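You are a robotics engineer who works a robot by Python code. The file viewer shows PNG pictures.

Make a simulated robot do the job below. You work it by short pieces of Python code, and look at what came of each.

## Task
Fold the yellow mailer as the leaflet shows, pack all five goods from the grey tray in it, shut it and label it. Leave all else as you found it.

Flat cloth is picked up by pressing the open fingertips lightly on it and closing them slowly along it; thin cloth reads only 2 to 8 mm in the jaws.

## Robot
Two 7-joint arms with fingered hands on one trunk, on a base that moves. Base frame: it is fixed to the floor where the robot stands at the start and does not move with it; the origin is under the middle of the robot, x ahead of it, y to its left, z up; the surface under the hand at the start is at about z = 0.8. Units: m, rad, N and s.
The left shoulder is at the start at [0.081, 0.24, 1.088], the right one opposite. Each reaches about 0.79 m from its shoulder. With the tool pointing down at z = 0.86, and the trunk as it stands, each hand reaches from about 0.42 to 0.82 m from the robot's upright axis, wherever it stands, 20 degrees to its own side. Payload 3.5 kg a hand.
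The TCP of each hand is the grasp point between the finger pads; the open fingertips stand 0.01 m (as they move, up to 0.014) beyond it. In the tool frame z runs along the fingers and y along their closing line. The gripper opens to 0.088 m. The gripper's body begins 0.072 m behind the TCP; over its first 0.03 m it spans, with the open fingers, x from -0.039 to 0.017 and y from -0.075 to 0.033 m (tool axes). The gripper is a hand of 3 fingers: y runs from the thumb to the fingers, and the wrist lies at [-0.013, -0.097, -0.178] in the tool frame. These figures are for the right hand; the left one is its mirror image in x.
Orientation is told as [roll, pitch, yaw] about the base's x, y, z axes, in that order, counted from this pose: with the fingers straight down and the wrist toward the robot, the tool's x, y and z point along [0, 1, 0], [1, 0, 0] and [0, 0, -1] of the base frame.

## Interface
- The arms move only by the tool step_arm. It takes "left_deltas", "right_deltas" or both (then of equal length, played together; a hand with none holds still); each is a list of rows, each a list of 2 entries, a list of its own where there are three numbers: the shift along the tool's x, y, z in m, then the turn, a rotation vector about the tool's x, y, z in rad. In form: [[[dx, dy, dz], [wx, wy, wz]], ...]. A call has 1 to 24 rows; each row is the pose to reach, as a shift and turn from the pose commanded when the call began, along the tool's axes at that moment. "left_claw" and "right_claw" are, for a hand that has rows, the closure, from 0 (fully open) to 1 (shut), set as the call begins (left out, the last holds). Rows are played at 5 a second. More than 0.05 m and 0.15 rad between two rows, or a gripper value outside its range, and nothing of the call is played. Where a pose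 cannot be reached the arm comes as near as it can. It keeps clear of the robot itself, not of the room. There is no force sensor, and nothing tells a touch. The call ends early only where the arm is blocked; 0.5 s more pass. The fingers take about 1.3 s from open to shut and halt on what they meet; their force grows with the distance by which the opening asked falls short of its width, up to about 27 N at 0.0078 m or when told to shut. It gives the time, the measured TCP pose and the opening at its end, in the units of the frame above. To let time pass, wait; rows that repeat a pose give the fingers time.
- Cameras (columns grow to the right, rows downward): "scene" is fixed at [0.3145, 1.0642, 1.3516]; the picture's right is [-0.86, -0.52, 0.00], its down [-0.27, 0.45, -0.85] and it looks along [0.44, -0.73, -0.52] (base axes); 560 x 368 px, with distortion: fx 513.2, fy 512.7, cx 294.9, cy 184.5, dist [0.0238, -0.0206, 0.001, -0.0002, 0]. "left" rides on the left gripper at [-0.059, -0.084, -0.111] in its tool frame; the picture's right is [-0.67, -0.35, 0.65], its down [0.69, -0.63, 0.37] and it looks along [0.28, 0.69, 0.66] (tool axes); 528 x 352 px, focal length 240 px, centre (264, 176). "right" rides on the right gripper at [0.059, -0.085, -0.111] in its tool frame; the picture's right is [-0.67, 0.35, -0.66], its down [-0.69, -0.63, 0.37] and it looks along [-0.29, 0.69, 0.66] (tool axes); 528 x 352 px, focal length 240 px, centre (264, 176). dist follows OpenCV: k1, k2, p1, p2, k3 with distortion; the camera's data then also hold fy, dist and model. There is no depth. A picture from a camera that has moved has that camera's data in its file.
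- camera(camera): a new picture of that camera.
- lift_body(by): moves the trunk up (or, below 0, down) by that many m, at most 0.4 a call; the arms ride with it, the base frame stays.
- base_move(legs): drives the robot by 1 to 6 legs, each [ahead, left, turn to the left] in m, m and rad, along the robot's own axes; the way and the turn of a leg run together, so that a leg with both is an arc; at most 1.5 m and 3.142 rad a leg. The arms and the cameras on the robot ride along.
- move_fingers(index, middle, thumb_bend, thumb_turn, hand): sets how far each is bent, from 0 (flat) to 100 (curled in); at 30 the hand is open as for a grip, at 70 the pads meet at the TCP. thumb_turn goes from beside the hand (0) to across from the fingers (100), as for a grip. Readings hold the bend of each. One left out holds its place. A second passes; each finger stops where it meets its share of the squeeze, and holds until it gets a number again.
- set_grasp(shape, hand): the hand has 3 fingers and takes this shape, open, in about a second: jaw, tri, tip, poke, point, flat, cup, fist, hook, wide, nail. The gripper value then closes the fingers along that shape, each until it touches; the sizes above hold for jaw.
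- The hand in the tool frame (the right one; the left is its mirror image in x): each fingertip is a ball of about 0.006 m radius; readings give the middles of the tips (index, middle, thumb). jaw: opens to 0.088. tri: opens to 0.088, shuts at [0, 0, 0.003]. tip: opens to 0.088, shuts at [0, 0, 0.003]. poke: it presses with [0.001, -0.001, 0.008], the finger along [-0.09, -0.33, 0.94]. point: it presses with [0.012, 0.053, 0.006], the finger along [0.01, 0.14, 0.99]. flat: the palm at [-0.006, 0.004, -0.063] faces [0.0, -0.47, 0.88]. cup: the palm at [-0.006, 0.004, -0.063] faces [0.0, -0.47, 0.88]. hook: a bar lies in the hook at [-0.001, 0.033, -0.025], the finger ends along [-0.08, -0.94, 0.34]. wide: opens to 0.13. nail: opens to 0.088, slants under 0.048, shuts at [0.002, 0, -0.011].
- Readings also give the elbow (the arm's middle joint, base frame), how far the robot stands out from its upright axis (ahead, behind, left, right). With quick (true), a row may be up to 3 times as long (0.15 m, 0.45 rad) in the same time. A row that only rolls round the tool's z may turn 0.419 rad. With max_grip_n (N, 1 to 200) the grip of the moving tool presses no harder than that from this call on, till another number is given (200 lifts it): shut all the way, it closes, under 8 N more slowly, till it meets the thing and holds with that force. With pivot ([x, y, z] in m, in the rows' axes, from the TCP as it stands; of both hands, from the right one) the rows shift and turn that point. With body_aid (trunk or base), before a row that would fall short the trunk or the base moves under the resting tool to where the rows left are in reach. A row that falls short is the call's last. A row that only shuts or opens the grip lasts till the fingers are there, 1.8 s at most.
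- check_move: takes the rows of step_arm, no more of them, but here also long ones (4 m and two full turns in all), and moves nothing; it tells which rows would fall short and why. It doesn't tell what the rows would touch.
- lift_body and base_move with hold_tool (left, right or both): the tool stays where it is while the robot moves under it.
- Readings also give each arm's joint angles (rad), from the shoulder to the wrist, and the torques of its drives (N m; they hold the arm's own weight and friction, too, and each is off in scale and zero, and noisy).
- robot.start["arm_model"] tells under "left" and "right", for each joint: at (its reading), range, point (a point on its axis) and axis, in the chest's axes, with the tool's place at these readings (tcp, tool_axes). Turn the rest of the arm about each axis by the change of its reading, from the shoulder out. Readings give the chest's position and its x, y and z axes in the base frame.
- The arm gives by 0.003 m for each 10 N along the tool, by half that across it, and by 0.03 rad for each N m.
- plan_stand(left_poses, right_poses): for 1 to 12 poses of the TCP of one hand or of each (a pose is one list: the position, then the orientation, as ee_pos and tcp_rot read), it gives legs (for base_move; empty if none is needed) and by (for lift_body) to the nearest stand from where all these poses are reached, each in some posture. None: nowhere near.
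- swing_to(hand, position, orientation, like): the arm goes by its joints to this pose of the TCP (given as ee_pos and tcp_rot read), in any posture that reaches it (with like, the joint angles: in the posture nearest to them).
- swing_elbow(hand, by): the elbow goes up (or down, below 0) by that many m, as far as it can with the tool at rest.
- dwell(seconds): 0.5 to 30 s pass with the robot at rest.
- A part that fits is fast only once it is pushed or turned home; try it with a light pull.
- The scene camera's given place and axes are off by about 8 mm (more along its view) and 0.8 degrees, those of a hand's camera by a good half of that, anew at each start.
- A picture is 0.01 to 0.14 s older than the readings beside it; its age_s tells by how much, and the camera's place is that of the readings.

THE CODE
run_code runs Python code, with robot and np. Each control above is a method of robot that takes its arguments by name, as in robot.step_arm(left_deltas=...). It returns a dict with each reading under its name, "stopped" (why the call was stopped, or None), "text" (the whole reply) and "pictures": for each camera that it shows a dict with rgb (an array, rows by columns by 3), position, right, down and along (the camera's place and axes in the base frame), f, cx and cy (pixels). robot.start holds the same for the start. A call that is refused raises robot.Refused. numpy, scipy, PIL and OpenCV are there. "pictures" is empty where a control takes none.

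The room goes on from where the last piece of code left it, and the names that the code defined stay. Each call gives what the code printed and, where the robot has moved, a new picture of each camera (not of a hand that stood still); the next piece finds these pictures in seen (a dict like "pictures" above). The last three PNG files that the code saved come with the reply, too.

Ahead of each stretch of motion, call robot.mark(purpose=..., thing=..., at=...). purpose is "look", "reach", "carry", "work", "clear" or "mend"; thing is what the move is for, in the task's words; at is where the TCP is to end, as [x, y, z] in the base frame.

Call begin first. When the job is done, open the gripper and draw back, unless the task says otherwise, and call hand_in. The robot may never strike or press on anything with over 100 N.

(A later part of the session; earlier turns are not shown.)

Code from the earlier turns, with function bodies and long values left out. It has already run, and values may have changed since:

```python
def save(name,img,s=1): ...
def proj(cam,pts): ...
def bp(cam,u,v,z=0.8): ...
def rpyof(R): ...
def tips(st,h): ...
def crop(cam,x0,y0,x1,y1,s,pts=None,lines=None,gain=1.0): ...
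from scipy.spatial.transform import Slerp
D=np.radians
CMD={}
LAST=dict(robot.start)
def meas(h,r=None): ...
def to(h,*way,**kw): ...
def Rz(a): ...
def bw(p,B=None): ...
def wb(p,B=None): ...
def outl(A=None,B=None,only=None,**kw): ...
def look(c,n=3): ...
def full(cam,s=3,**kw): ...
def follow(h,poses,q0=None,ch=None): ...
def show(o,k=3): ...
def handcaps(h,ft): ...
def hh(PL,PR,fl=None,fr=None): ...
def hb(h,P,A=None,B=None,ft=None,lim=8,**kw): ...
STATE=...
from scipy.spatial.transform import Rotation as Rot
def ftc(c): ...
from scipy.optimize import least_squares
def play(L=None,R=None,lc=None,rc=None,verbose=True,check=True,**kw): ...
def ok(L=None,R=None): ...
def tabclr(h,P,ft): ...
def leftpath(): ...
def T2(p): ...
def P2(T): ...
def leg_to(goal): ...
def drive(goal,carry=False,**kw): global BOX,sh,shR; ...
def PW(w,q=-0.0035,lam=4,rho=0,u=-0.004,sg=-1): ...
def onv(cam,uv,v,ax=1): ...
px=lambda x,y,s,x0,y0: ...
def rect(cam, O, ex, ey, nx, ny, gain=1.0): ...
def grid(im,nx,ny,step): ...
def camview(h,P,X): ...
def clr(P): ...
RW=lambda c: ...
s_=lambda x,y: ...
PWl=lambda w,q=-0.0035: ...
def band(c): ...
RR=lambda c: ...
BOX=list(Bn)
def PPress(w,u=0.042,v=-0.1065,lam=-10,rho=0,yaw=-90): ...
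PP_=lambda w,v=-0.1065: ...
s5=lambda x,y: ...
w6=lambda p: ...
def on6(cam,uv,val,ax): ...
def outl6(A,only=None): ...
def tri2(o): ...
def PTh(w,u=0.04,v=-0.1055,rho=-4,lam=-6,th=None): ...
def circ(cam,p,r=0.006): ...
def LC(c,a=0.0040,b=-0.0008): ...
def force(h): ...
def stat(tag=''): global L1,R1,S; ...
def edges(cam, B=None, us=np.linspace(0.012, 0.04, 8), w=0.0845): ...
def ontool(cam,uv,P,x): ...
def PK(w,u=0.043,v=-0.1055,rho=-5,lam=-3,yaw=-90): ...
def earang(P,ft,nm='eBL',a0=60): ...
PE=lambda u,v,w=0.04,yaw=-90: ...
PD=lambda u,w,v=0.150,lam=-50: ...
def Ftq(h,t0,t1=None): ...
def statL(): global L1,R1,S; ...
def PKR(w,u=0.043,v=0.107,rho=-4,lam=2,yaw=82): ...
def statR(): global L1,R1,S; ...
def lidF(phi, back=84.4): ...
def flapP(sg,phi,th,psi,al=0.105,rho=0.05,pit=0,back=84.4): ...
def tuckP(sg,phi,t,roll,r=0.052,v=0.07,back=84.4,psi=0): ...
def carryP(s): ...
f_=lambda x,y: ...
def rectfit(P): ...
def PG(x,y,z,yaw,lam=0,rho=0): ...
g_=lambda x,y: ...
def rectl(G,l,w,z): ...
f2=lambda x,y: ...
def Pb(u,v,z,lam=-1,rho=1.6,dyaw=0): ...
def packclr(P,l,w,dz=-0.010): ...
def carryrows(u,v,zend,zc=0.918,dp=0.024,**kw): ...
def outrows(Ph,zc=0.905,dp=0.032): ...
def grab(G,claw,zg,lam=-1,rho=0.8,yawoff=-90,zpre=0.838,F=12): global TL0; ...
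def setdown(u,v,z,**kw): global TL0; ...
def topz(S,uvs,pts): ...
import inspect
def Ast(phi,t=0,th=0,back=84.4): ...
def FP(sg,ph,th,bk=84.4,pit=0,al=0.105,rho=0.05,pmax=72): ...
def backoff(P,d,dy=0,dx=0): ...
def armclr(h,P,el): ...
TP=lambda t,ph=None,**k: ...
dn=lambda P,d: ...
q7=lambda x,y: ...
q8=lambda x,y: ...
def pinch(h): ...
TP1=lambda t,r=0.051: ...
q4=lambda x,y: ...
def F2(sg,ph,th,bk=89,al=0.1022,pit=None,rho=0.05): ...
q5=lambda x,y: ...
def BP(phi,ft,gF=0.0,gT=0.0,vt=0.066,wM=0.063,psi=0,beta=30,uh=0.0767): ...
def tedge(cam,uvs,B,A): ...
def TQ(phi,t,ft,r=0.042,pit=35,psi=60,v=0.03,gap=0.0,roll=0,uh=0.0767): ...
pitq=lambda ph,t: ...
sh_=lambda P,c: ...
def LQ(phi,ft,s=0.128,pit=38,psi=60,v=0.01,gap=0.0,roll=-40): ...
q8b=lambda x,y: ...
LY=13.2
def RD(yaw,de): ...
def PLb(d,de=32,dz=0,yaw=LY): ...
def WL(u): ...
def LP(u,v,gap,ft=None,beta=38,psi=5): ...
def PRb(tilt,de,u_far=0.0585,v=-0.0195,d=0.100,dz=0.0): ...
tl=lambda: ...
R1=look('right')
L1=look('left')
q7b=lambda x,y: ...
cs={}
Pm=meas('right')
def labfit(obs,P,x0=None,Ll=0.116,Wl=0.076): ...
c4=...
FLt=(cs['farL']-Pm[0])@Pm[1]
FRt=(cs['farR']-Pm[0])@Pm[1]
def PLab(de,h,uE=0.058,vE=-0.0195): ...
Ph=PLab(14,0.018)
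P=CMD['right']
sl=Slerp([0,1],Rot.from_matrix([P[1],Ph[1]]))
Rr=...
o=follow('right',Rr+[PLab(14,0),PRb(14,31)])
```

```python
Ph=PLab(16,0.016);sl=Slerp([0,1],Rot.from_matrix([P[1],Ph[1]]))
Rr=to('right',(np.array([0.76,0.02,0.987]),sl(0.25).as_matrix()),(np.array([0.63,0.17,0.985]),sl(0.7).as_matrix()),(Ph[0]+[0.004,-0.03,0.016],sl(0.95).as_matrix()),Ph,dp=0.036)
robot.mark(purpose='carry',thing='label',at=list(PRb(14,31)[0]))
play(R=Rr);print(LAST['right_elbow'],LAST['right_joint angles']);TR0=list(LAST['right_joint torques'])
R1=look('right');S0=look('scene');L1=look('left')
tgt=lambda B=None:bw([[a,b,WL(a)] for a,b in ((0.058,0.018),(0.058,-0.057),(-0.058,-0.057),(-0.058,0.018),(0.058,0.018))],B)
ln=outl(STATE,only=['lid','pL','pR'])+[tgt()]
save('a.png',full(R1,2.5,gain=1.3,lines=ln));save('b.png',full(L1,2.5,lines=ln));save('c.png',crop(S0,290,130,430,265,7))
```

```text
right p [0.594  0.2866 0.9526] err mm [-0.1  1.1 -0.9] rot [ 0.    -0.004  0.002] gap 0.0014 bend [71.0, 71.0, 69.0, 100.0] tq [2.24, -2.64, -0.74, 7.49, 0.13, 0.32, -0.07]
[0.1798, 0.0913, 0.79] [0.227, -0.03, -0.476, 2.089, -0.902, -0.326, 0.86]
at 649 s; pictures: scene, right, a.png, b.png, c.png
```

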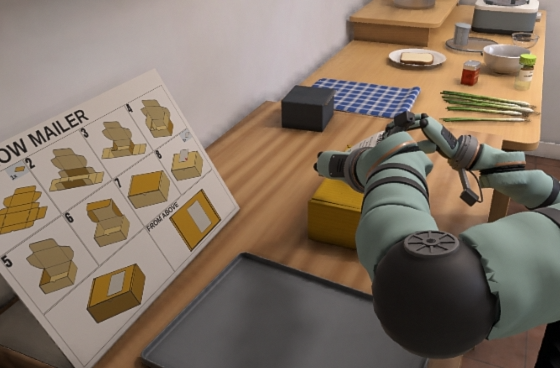

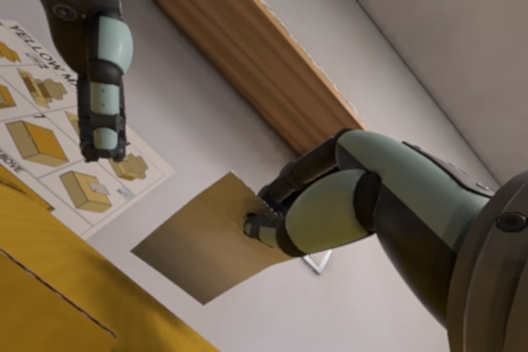

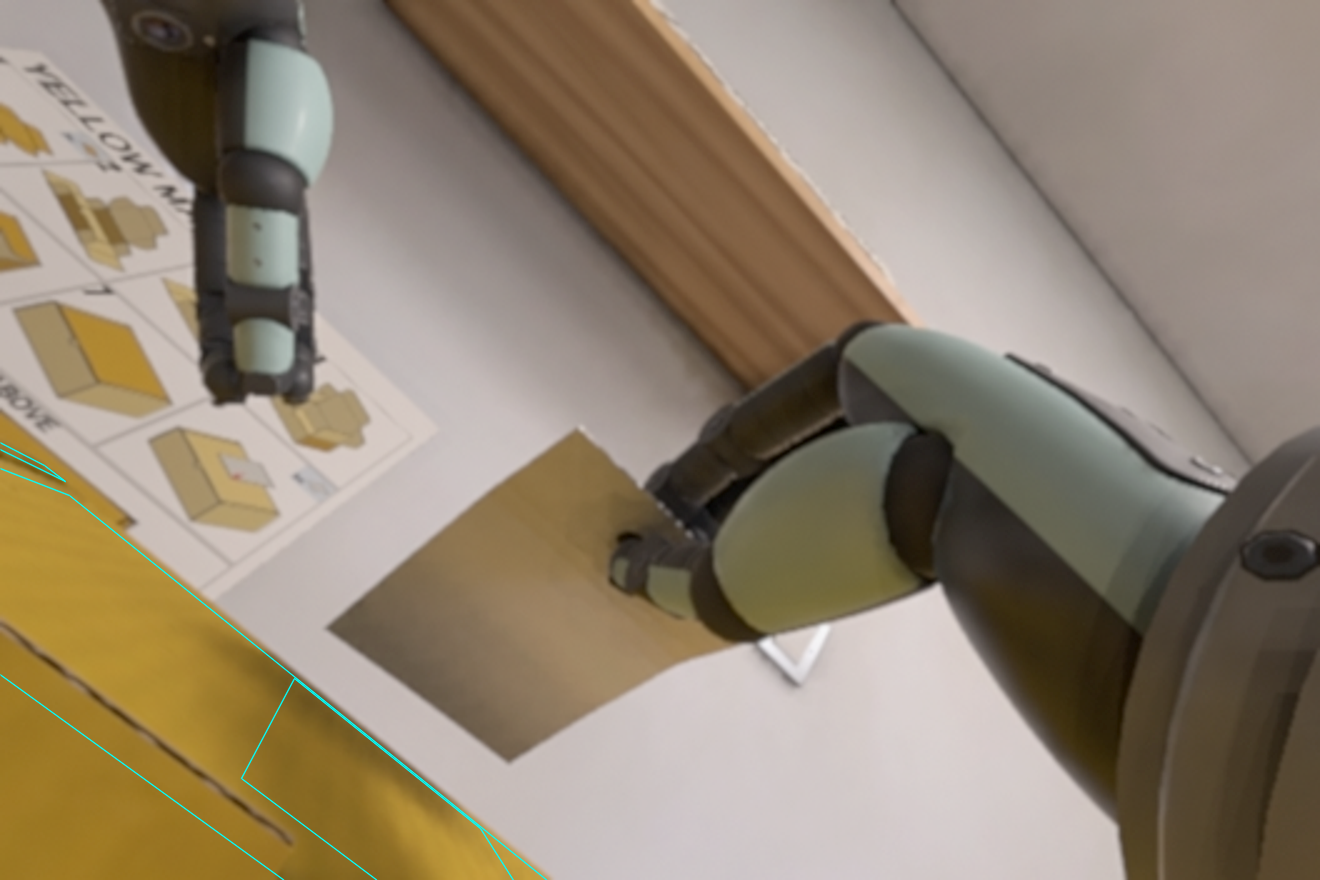

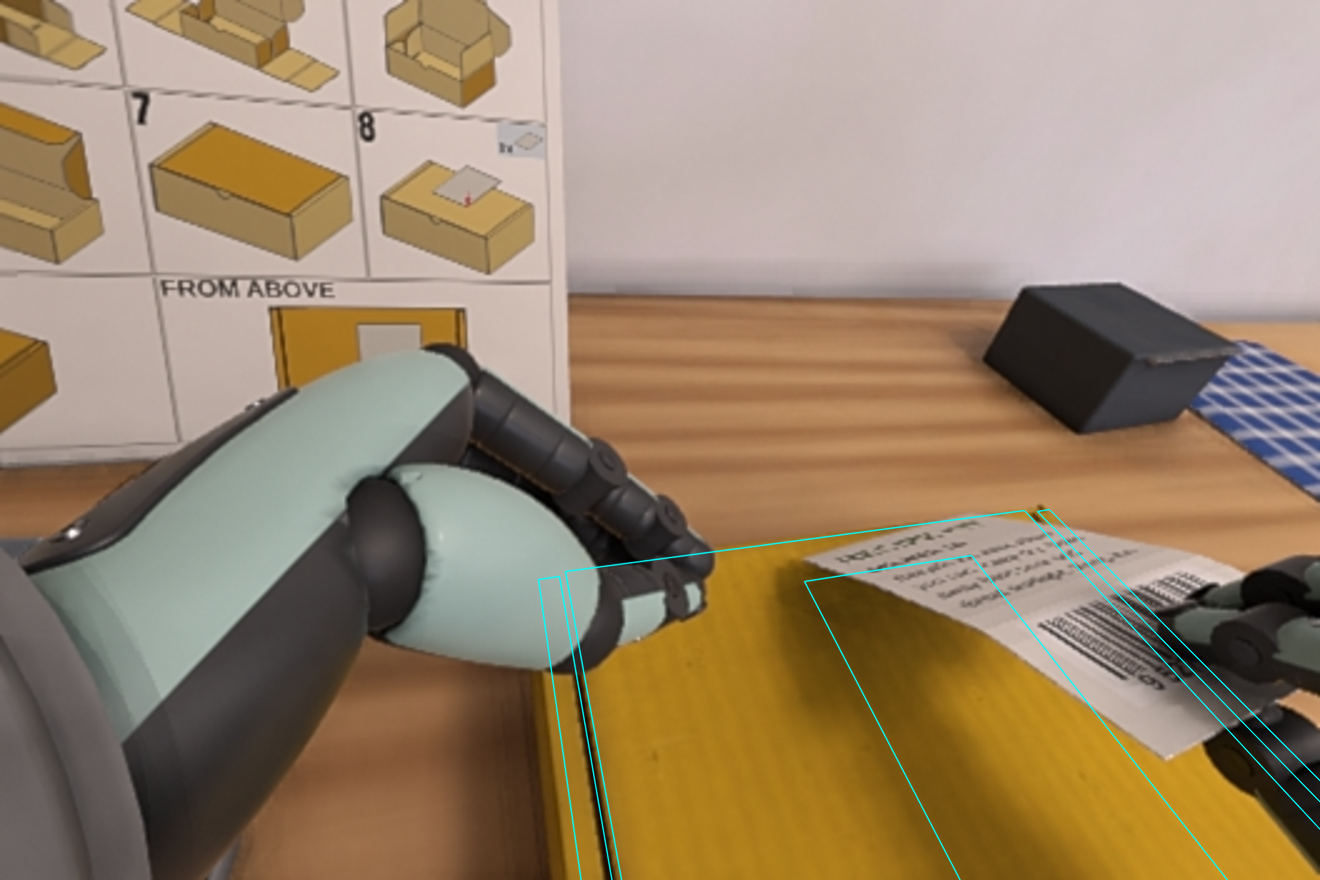

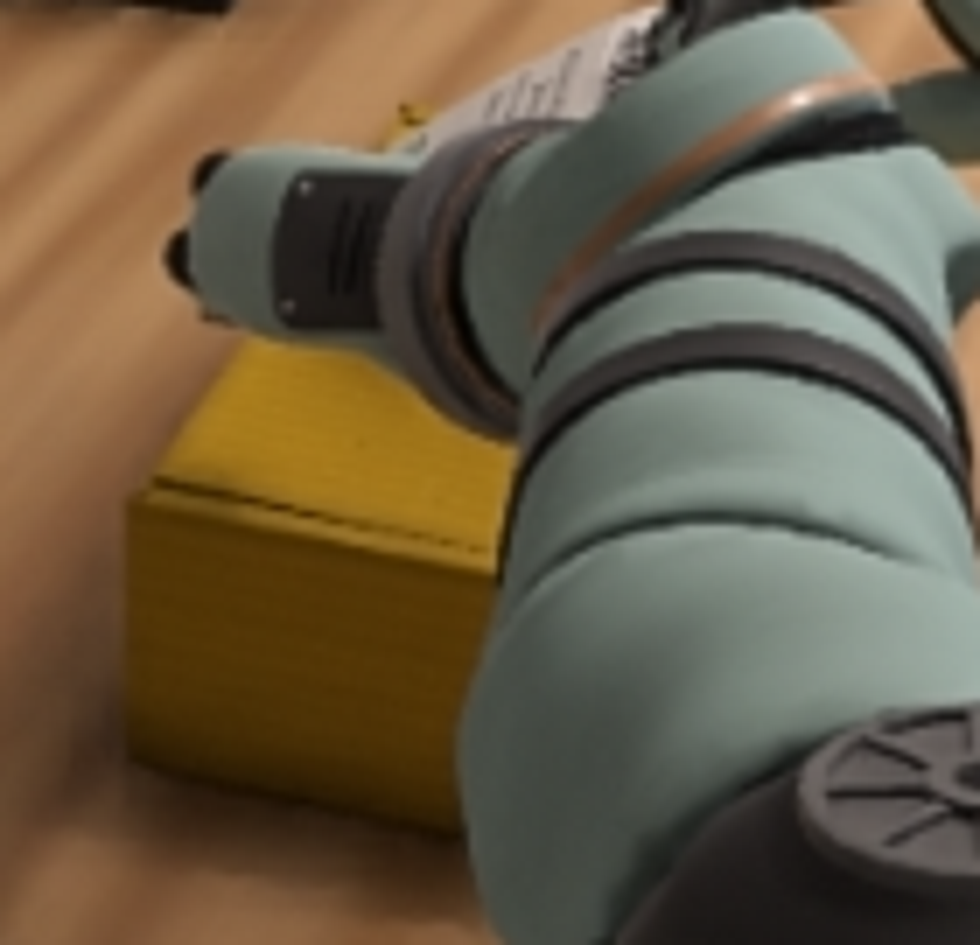

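```python
save('a.png',crop(L1,300,185,528,320,5.7));save('b.png',crop(L1,190,215,330,352,7))
Lc=LC(L1,0.002,0)
for nme,a,b in (('farL',(326,629),(804,561)),('farR',(509,763),(975,513)),('nearL',(580,428),(1167,759))):
    for cam in (L1,Lc):
        p,res=tri2([(R1,g_(*a)),(cam,g_(*b))]);print(nme,np.round(wb(p),4),res)
    cs[nme]=p
for cam in (L1,Lc):
    print('right gap back',np.round(wb(bp(cam,*g_(1034,513),0.880)),4),'right gap',np.round(wb(bp(cam,*g_(1310,822),0.880)),4),'left gap',np.round(wb(bp(cam,*g_(583,690),0.880)),4),np.round(wb(bp(cam,*g_(612,875),0.880)),4),'back edge',np.round(wb(bp(cam,*g_(740,551),0.8795)),4),np.round(wb(bp(cam,*g_(1000,516),0.8795)),4))
```

```text
farL [0.0569 0.0225 0.0938] [array([-1.1, -0.1]), array([ 0.9, -0.4])]
farL [0.0559 0.0218 0.0943] [array([0.1, 0. ]), array([-0. ,  0.1])]
farR [ 0.0642 -0.0535  0.098 ] [array([-0.4,  0. ]), array([ 0.4, -0.1])]
farR [ 0.0633 -0.0539  0.0985] [array([ 0.6, -0.1]), array([-0.5,  0.2])]
nearL [-0.0369  0.0172  0.1562] [array([-3.3,  0.3]), array([ 5.4, -0.2])]
nearL [-0.0373  0.0166  0.1567] [array([-1.8,  0.2]), array([ 3.1, -0.1])]
right gap back [ 0.0737 -0.1029  0.08  ] right gap [-0.0478 -0.0953  0.08  ] left gap [0.0329 0.1035 0.08  ] [-0.0134  0.1044  0.08  ] back edge [0.075  0.037  0.0795] [ 0.0749 -0.0855  0.0795]
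right gap back [ 0.0734 -0.1052  0.08  ] right gap [-0.0483 -0.0976  0.08  ] left gap [0.0325 0.1015 0.08  ] [-0.0139  0.1025  0.08  ] back edge [0.0747 0.0349 0.0795] [ 0.0746 -0.0877  0.0795]
at 649 s; pictures: a.png, b.png
```

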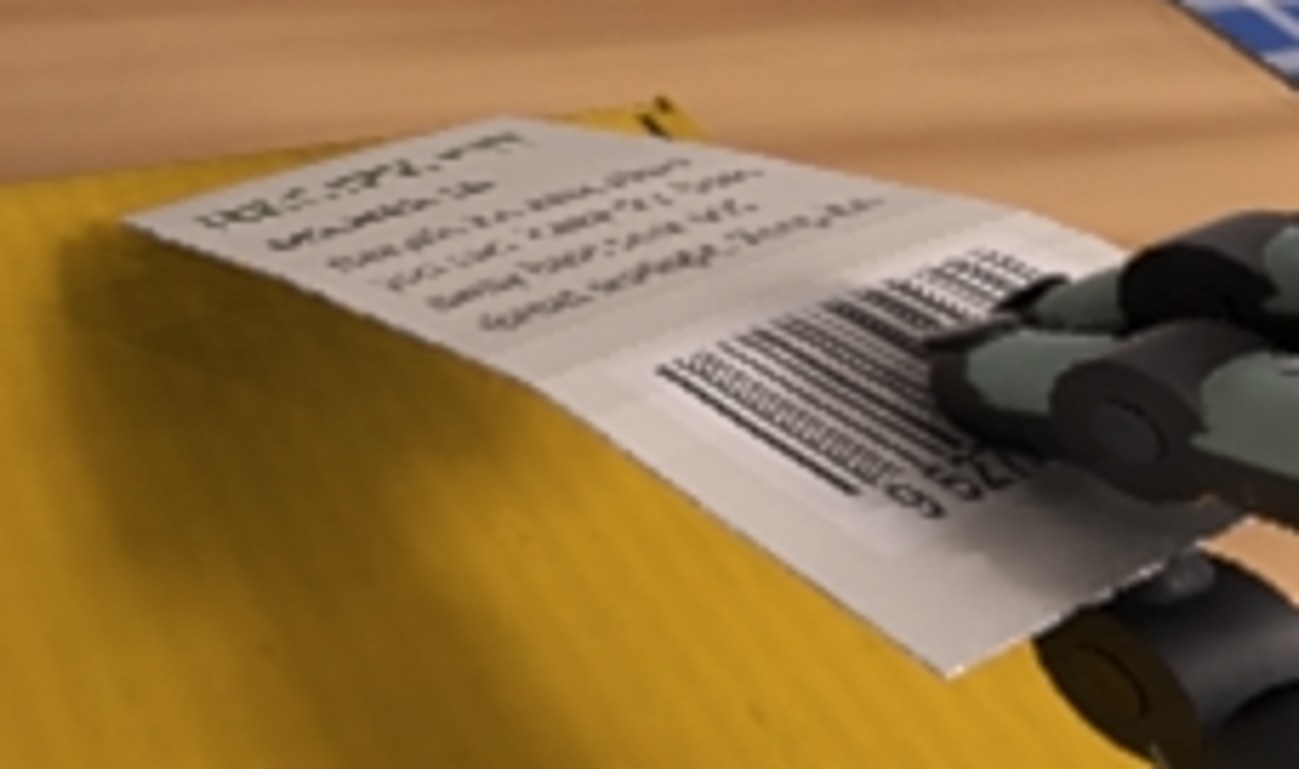

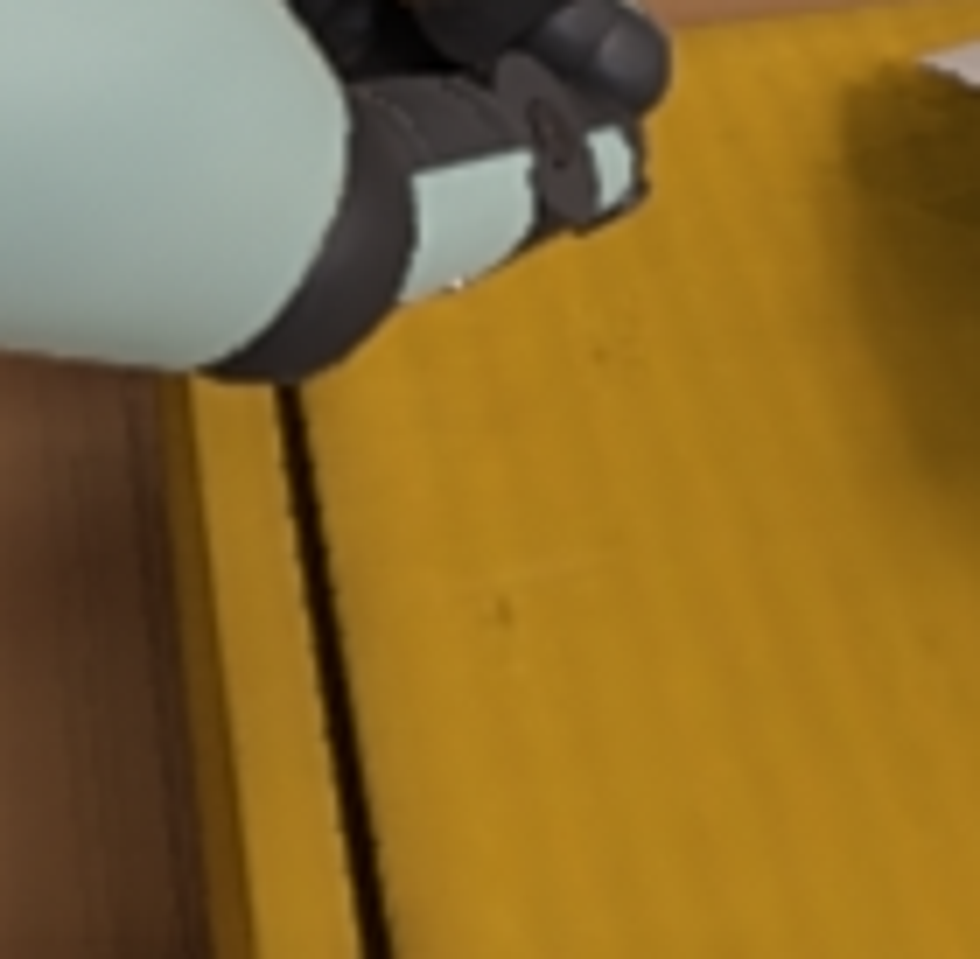

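```python
Pm=meas('right');FLt=(cs['farL']-Pm[0])@Pm[1];FRt=(cs['farR']-Pm[0])@Pm[1];print(FLt,FRt)
cR=CMD['right'][0]-Pm[0]
Pn=PLab(17,0.006,0.056,-0.0215);Pn=sh_(Pn,cR*0.5);print(np.round(wb(Pn[0]),4),np.degrees(Rot.from_matrix(Pn[1].T@Pm[1]).magnitude()),tabclr('right',Pn,ftc(1.0)))
play(R=to('right',Pn,n=4))
R1=look('right');L1=look('left');Lc=LC(L1,0.002,0)
save('a.png',full(R1,2.5,gain=1.3));save('b.png',full(L1,2.5));print(LAST['right_elbow'])
```

```text
[ 0.0371 -0.032   0.0923] [-0.0391 -0.0323  0.0932]
[-0.0233 -0.0199  0.1436] 6.543269196350326 63
  right p [0.5913 0.2867 0.9419] err mm [-0.5  1.8 -1.7] rot [-0.001  0.001  0.001] gap 0.0014 bend [71.0, 71.0, 69.0, 100.0] tq [1.62, -3.82, -1.63, 7.07, 0.05, 0.17, -0.06]
[0.1585, 0.1183, 0.7907]
at 651 s; pictures: scene, right, a.png, b.png
```

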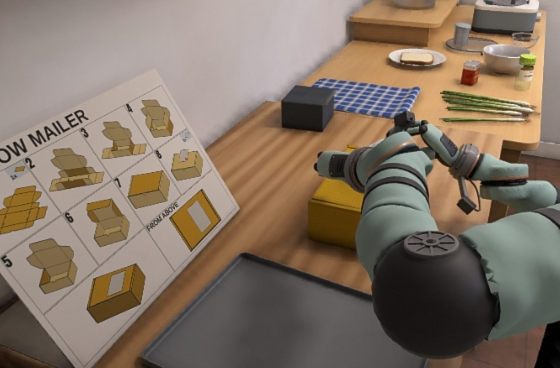

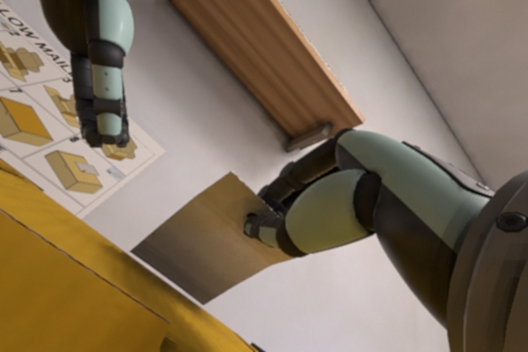

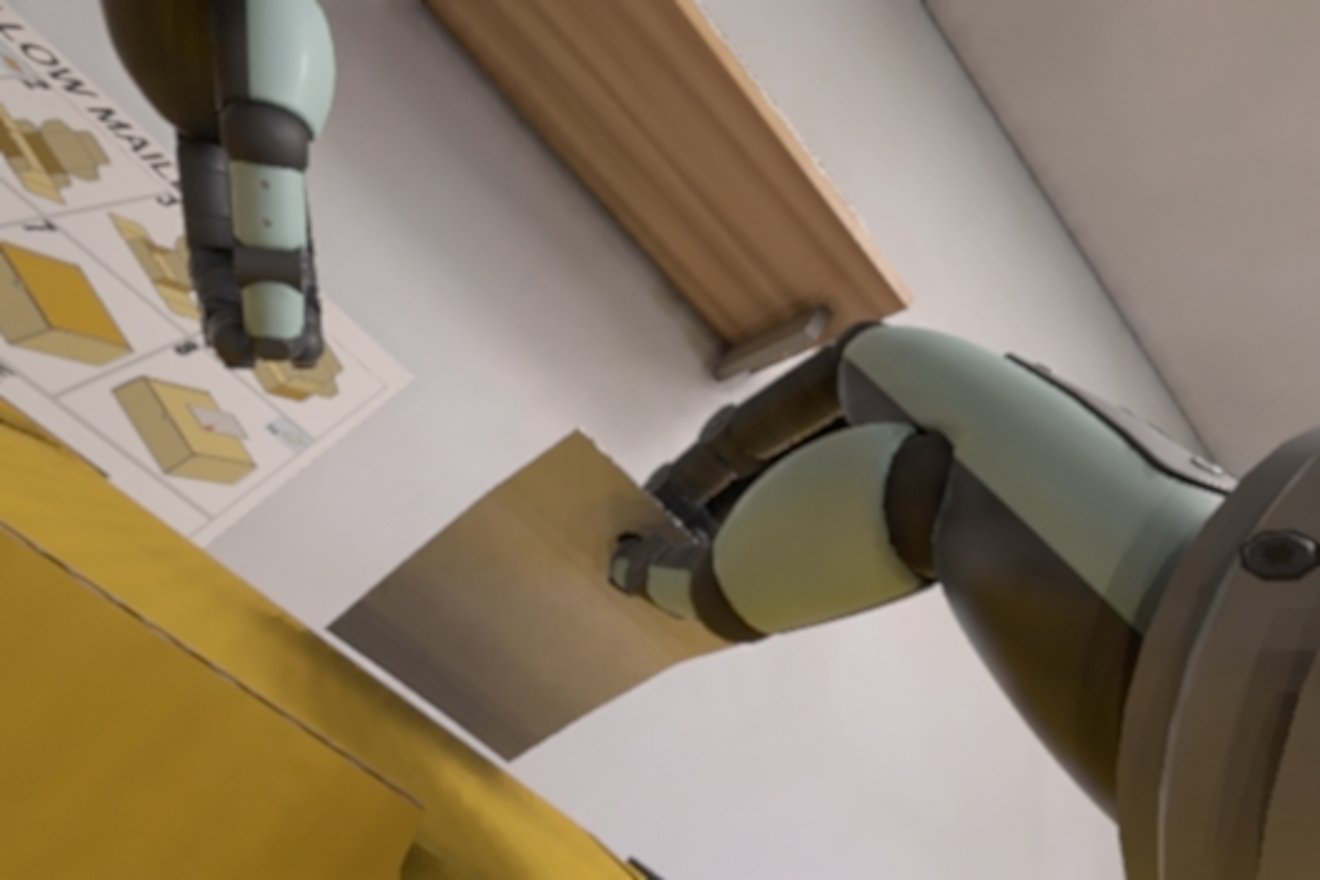

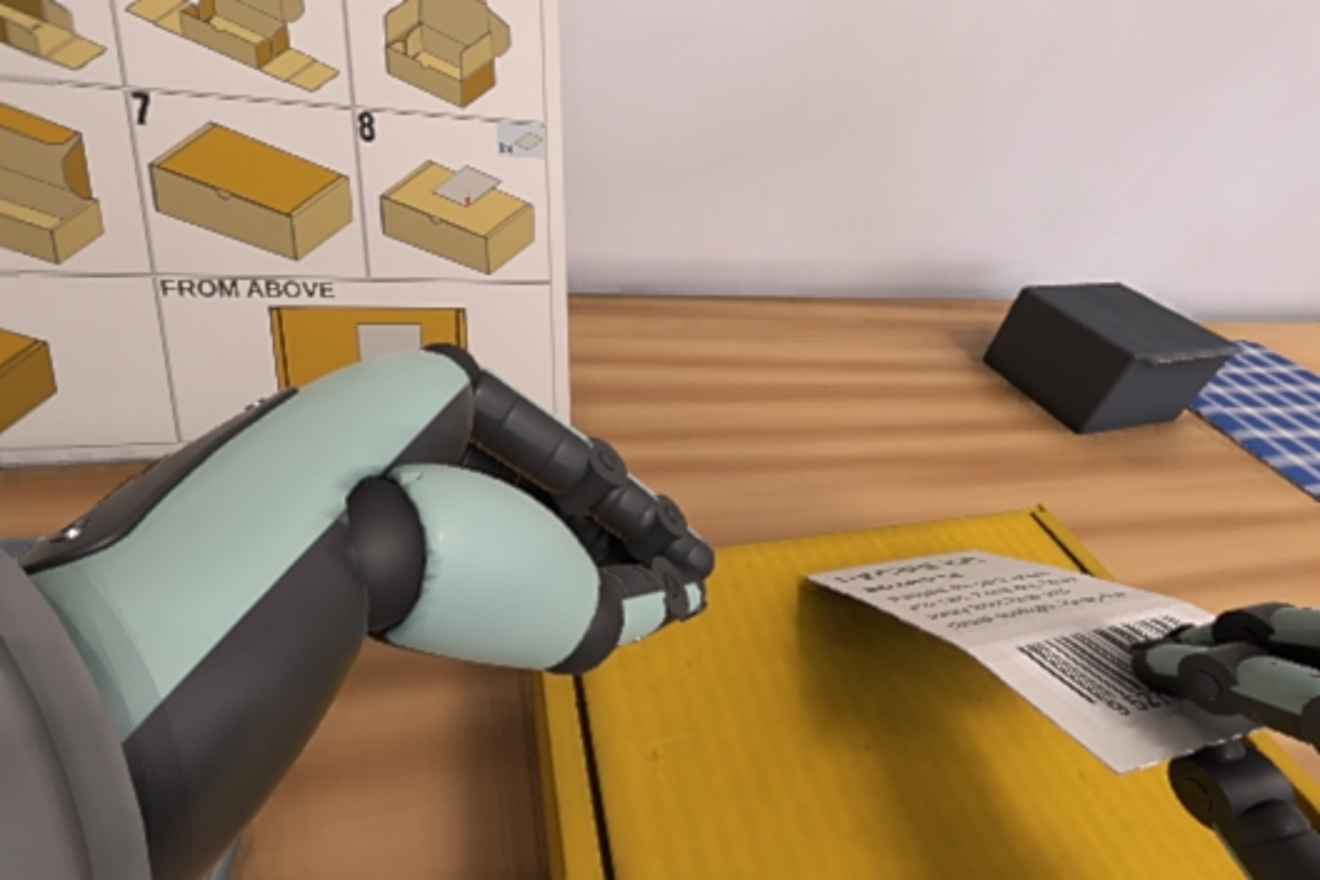

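```python
for nme,a,b in (('farL',(326,629),(805,576)),('farR',(509,762),(972,550)),('nearL',(579,429),(1118,772))):
    p,res=tri2([(R1,g_(*a)),(Lc,g_(*b))]);print(nme,np.round(wb(p),4),res);cs[nme]=p
# roll-on path
Pm=meas('right');cR=CMD['right'][0]-Pm[0];E=(cs['farL']+cs['farR'])/2;print('E',np.round(wb(E),4),'TCP',np.round(wb(Pm[0]),4),cR)
Rbase=Pm[1]
def PRoll(X,h,dde,uE=0.056,vE=-0.0215):
    R=Rot.from_rotvec(Rz(BOX[2])[:,1]*D(dde)).as_matrix()@CMD0[1]
    return (bw((uE-X,vE+dv0,WL(uE)+h)),R)
CMD0=CMD['right'];dv0=wb(Pm[0])[1]-wb(E)[1];print(dv0,wb(E)[0]-wb(Pm[0])[0],Pm[0][2]-E[2])
path=[(0.0795,0.0585,0),(0.083,0.051,2),(0.0868,0.043,5),(0.090,0.035,8),(0.0923,0.028,11),(0.0938,0.0225,14)]
Rr=[PRoll(*p) for p in path];print(ok(R=Rr));print([hb('right',a,STATE,lim=12) for a in Rr],[tabclr('right',a,ftc(1.0)) for a in Rr])
flc=np.array(LAST['left_fingertips'])
print(hh(LP(0.04,-0.018,0),Rr[-1]),hh(LP(0.025,-0.018,0),Rr[-1]),hh(LP(0.04,-0.018,0),Rr[-3]))
```

```text
farL [0.0576 0.0168 0.0825] [array([0.1, 0. ]), array([-0.1,  0.1])]
farR [ 0.0579 -0.0585  0.0824] [array([-0.4,  0. ]), array([ 0.3, -0. ])]
nearL [-0.0352  0.0173  0.1461] [array([-1.2,  0. ]), array([1.7, 0.1])]
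E [ 0.0577 -0.0209  0.0825] TCP [-0.0235 -0.018   0.1419] [ 0.0005 -0.0018  0.0017]
0.0028473489932603173 0.08119119598853827 0.05941591804031332
OK
[{}, {}, {}, {}, {'lid:th2': 12}, {'lid:th2': 7, 'lid:th3': 9, 'tuck:th2': 11}] [58, 58, 59, 59, 60, 63]
(39, 'cam', 'palm') (27, 'th1', 'ix3') (33, 'cam', 'palm')
at 651 s; pictures: scene
```

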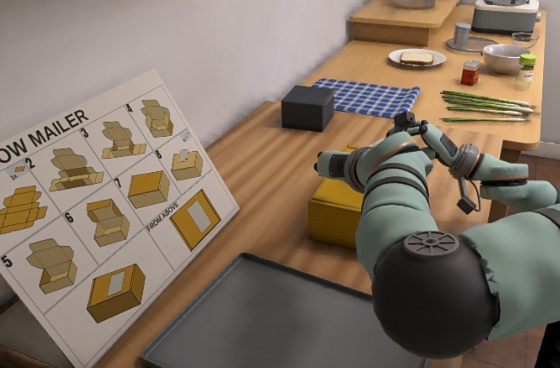

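```python
path=[(0.0812,0.0592,0),(0.0835,0.0555,1),(0.0865,0.0505,2),(0.090,0.043,5),(0.0925,0.035,8),(0.0938,0.028,11),(0.0945,0.0228,14)]
Rr=[sh_(PRoll(*p),np.array([0.0005,-0.0015,0.0])+np.array([0,0,0.0015])*(i==0)) for i,p in enumerate(path)]
PLh=LP(0.043,-0.019,0.010);Lr=to('left',LP(0.04,0.02,0.032),PLh,n=7)
print([hh(a,b)[0] for a,b in zip(Lr,Rr)],ok(Lr,Rr))
play(Lr,Rr);TL0=list(LAST['left_joint torques']);print(np.round(wb(tips(LAST,'right')),4),np.round(wb(tips(LAST,'left')),4))
R1=look('right');L1=look('left');Lc=LC(L1,0.002,0)
save('a.png',full(R1,2.5,gain=1.3));save('b.png',full(Lc,2.5,lines=[tgt()+Rz(BOX[2])@[-0.002,-0.002,0]]))
```

```text
[85, 76, 65, 57, 53, 50, 45] OK
  left p [0.6579 0.2929 0.9027] err mm [ 1.4 -0.5 -0.7] rot [-0.001 -0.     0.001] gap 0.0 bend [71.0, 72.0, 70.0, 100.0] tq [13.07, 4.28, 7.23, 0.69, -0.27, 0.08, 0.1]
  right p [0.5766 0.2815 0.9008] err mm [-0.5 -0.6 -1.3] rot [ 0.001 -0.001  0.005] gap 0.0004 bend [71.0, 71.0, 69.0, 100.0] tq [2.23, -2.34, -0.7, 7.27, -0.01, 0.31, -0.08]
[[-0.0344 -0.0149  0.1028]
 [-0.0343 -0.0295  0.1025]
 [-0.04   -0.0207  0.0958]] [[ 0.0453 -0.0281  0.1047]
 [ 0.0443 -0.0197  0.0946]
 [ 0.0412 -0.024   0.1007]]
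at 653 s; pictures: scene, right, left, a.png, b.png
```

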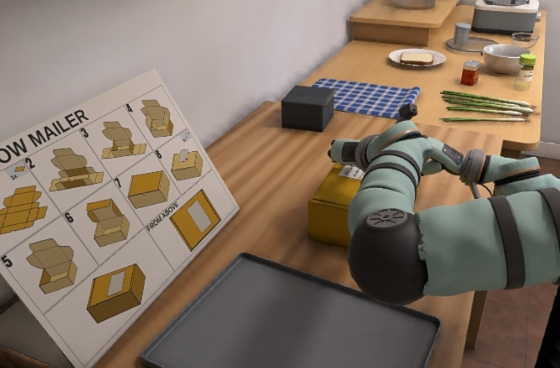

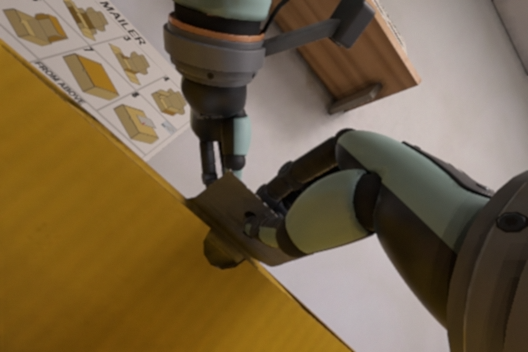

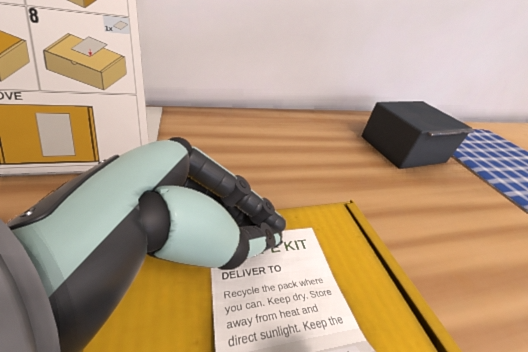

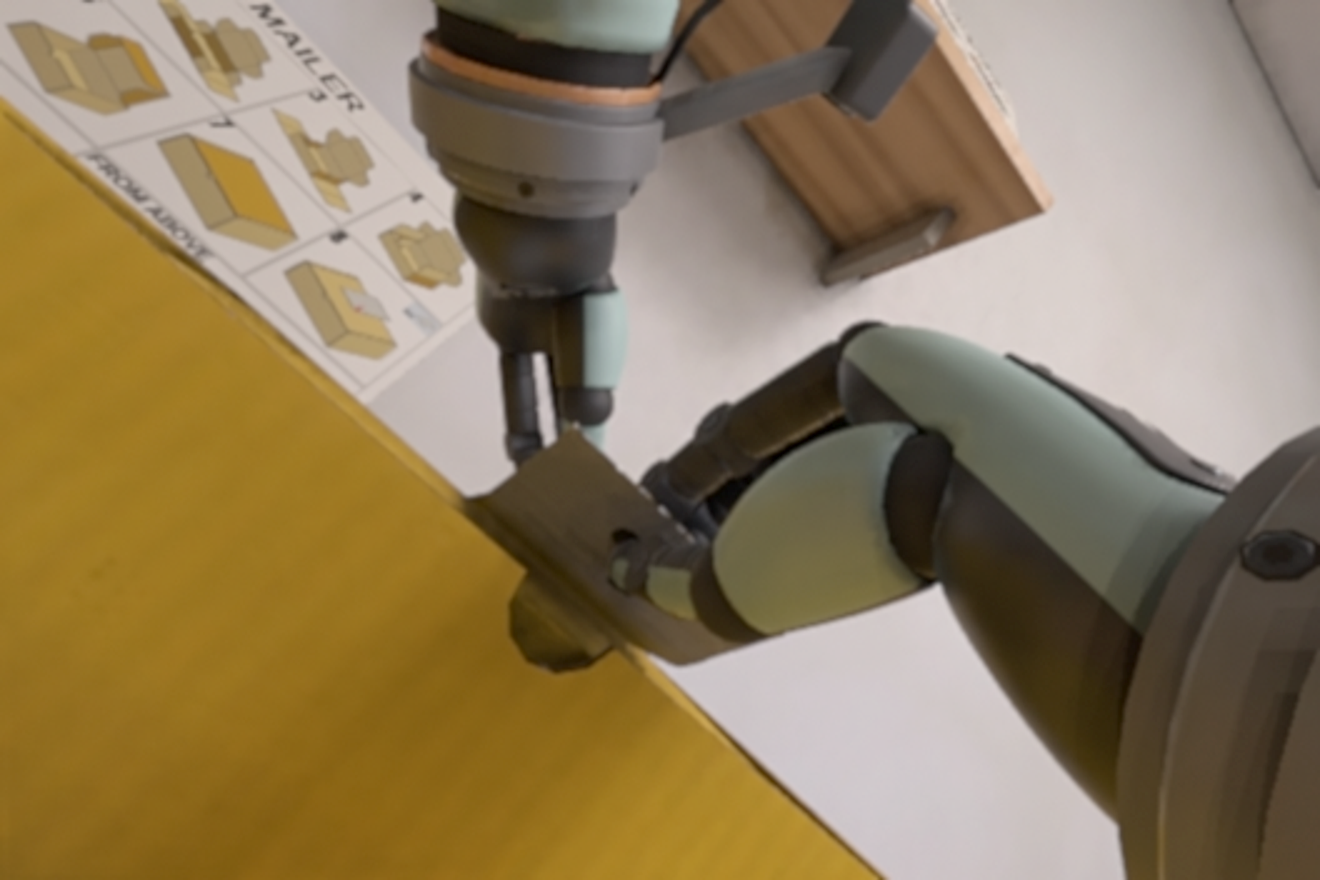

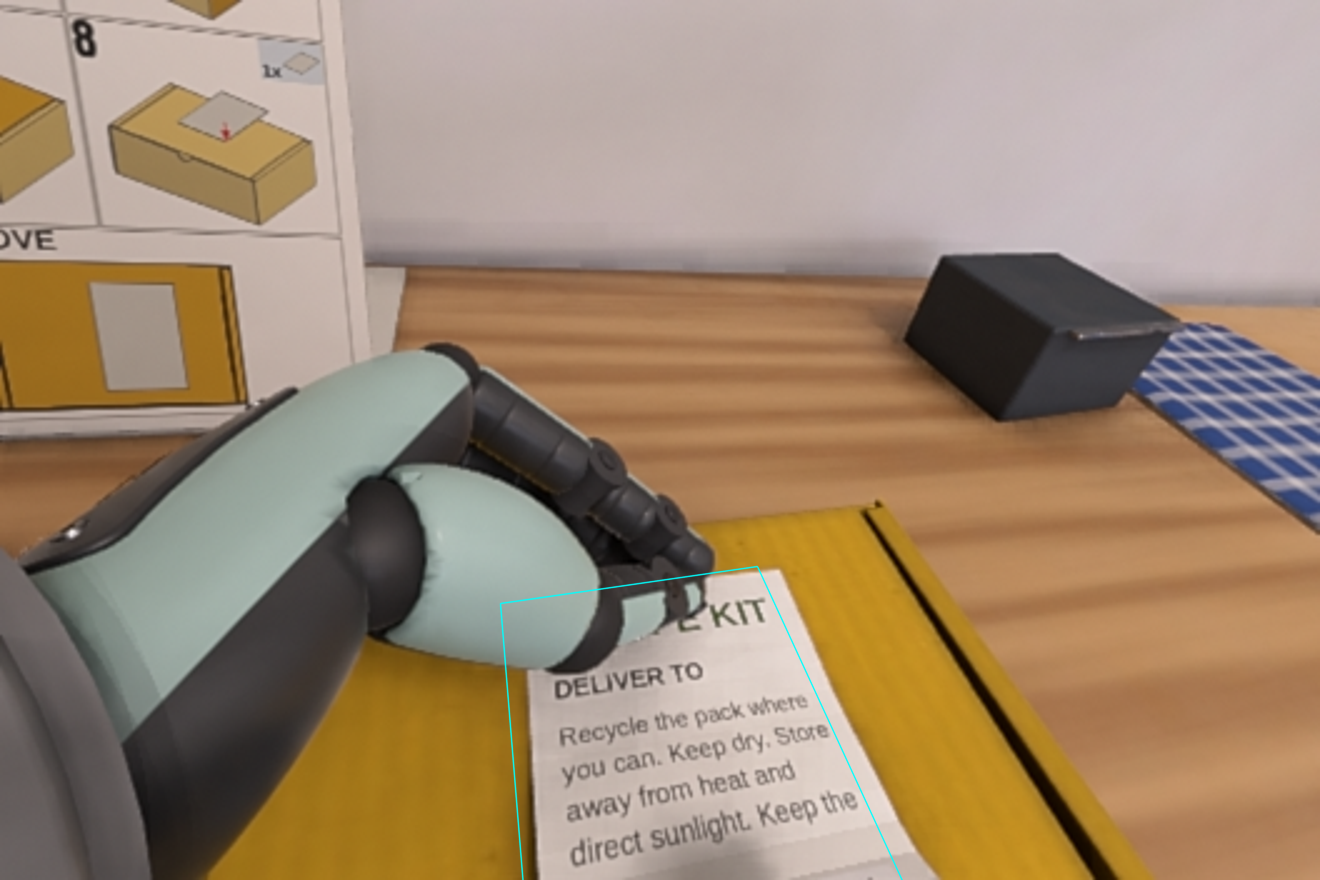

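```python
L1=look('left',5);Lc=LC(L1,0.002,0)
f=lambda x,y,w:np.round(wb(bp(Lc,*g_(x,y),0.8+w)),4)
print('label farR',f(779,569,0.0797),'right edge',f(840,697,0.0797),f(880,785,0.08),'left edge',f(528,680,0.0797),f(533,770,0.08),'far edge',f(715,575,0.0797))
print('lid right gap',f(868,516,0.0797),f(955,655,0.079),f(1095,870,0.078),'back edge',f(710,522,0.0797),f(855,508,0.0797))
save('a.png',crop(L1,0,90,120,175,10));save('b.png',crop(L1,190,185,470,352,4.6))
```

```text
label farR [ 0.0537 -0.0652  0.0797] right edge [ 0.0134 -0.0643  0.0797] [-0.0075 -0.0632  0.08  ] left edge [0.033  0.011  0.0797] [0.0123 0.0121 0.08  ] far edge [ 0.0549 -0.0449  0.0797]
lid right gap [ 0.0694 -0.1058  0.0797] [ 0.018  -0.1036  0.079 ] [-0.0331 -0.103   0.078 ] back edge [ 0.075  -0.0503  0.0797] [ 0.0736 -0.1031  0.0797]
at 653 s; pictures: a.png, b.png
```

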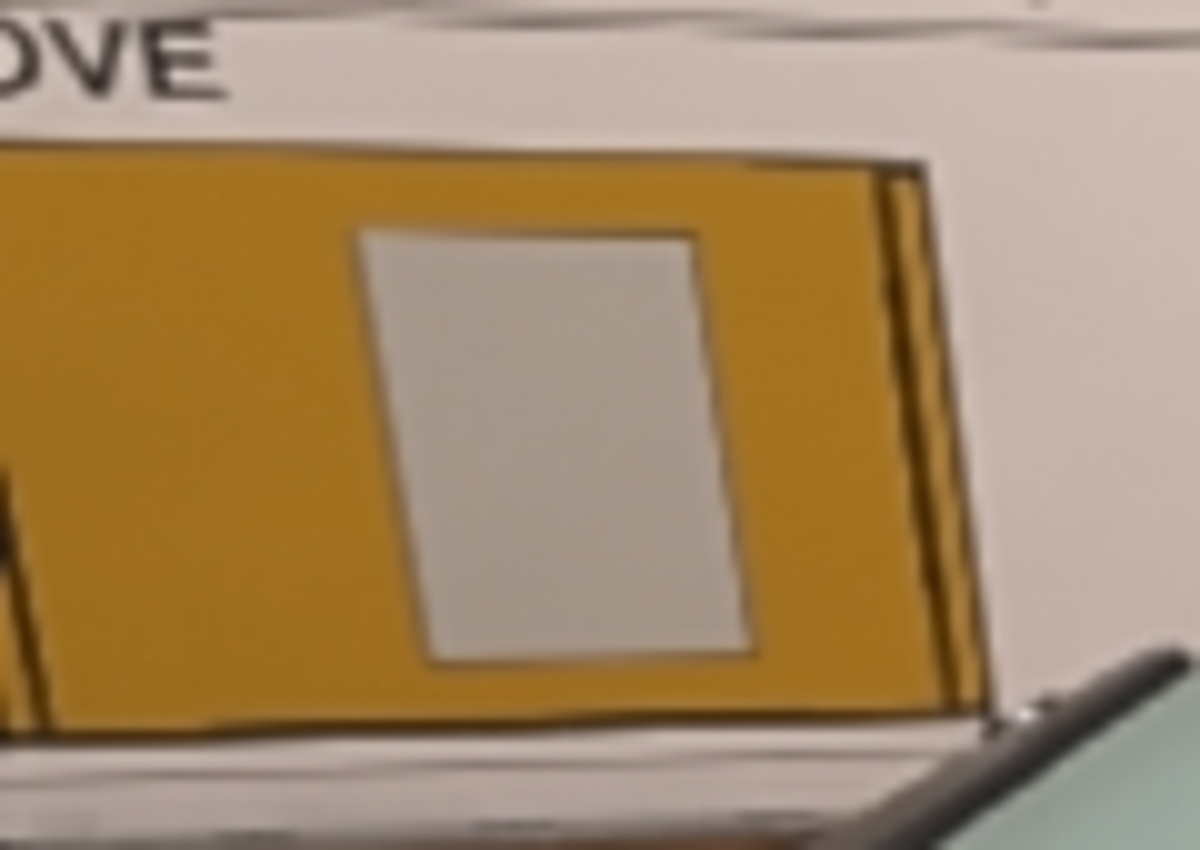

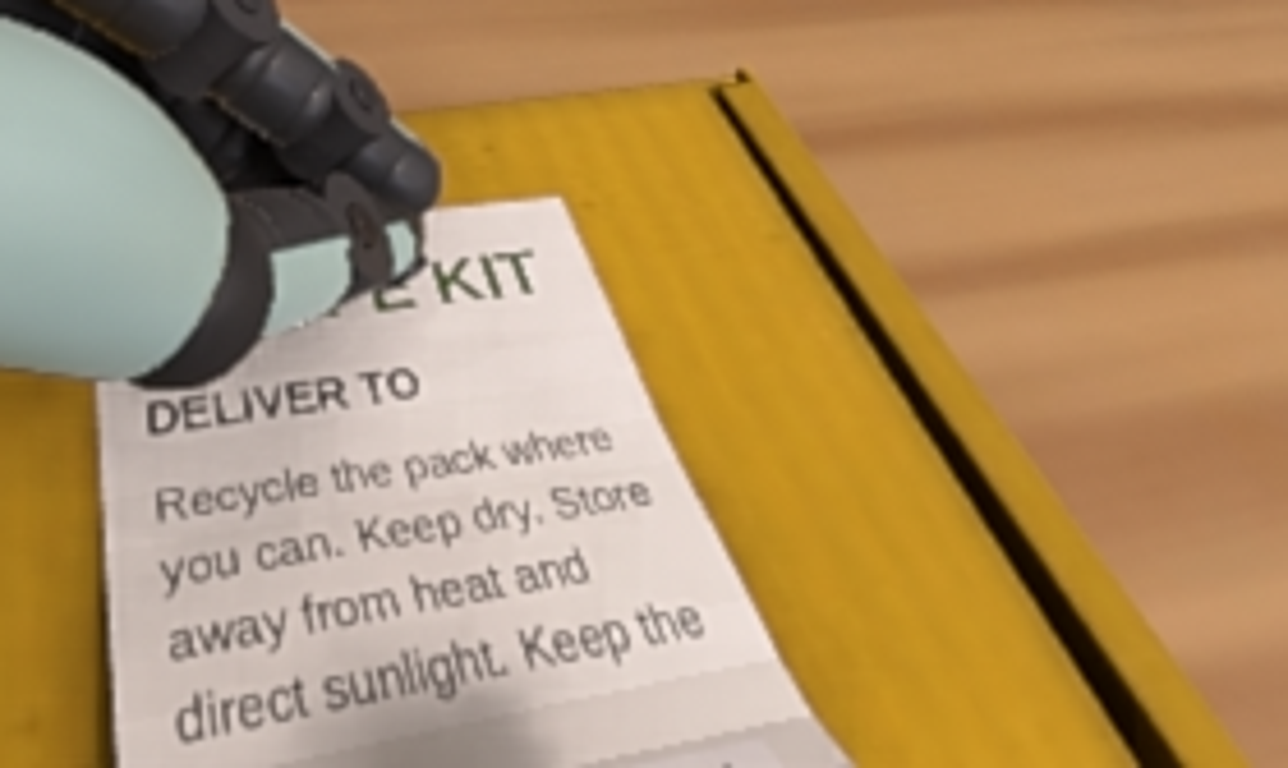

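```python
robot.mark(purpose='work',thing='label: press it onto the lid',at=list(LP(0.045,-0.025,0)[0]))
cL=CMD['left'][0]-meas('left')[0]
play(L=[sh_(LP(0.045,-0.025,g),cL) for g in (0.005,0.001,-0.0015,-0.0028)])
print(np.round(wb(tips(LAST,'left')),4),Ftq('left',TL0)[0])
def BR(gap,w=0.060,de=42,v=-0.026,ft=None):
    ft=np.array(ftc(0.8) if ft is None else ft);R=Rz(-BOX[2])@RD(np.degrees(BOX[2]),de)
    pts,rad,nm=handcaps('right',ft);k=pts[:,2]>-0.025;q=pts[k]@R.T;c=(ft[:2]@R.T).mean(0)
    return (bw((-0.0795-gap-(q[:,0]+rad[k]).max(),v-c[1],w-c[2])),Rz(BOX[2])@R)
for de in (31,40,48):
    a=BR(0.001,0.064,de);print(de,np.round(wb(a[0]),3),hb('right',a,STATE,ft=ftc(0.8),lim=4),tabclr('right',a,ftc(0.8)),hh(LP(-0.052,-0.025,0),a,None,ftc(0.8)),ok(R=[a])[:60],armclr('right',a,follow('right',[a])[0][3]))
print(ok(L=[LP(u,-0.025,0) for u in (0.02,-0.02,-0.052)]),hb('left',LP(-0.052,-0.025,0),STATE,lim=6))
L1=look('left');save('b.png',full(L1,2.5))
```

```text
left p [0.6592 0.2874 0.8956] err mm [ 1.1 -0.9  4.3] rot [-0.006 -0.004  0.002] gap 0.0 bend [71.0, 72.0, 70.0, 100.0] tq [6.35, 3.18, 0.77, 0.2, 1.09, -0.32, -0.32]
[[ 0.0457 -0.0337  0.0976]
 [ 0.0442 -0.0246  0.0866]
 [ 0.0416 -0.0296  0.0936]] [ 2.2 -0.2 13. ]
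31 [-0.099 -0.024  0.054] {'front:ix3': 3, 'front:mid2': 3, 'front:mid3': 3} 32 (17, 'th2', 'mid2') OK 67
40 [-0.103 -0.024  0.056] {'front:mid2': 3, 'front:mid3': 4} 35 (16, 'th2', 'mid2') OK 89
48 [-0.106 -0.024  0.058] {'front:mid2': 3, 'front:mid3': 4} 38 (15, 'th2', 'mid2') OK 109
OK {'lid:mid2': 1, 'lid:mid3': 0}
at 654 s; pictures: scene, left, b.png
```

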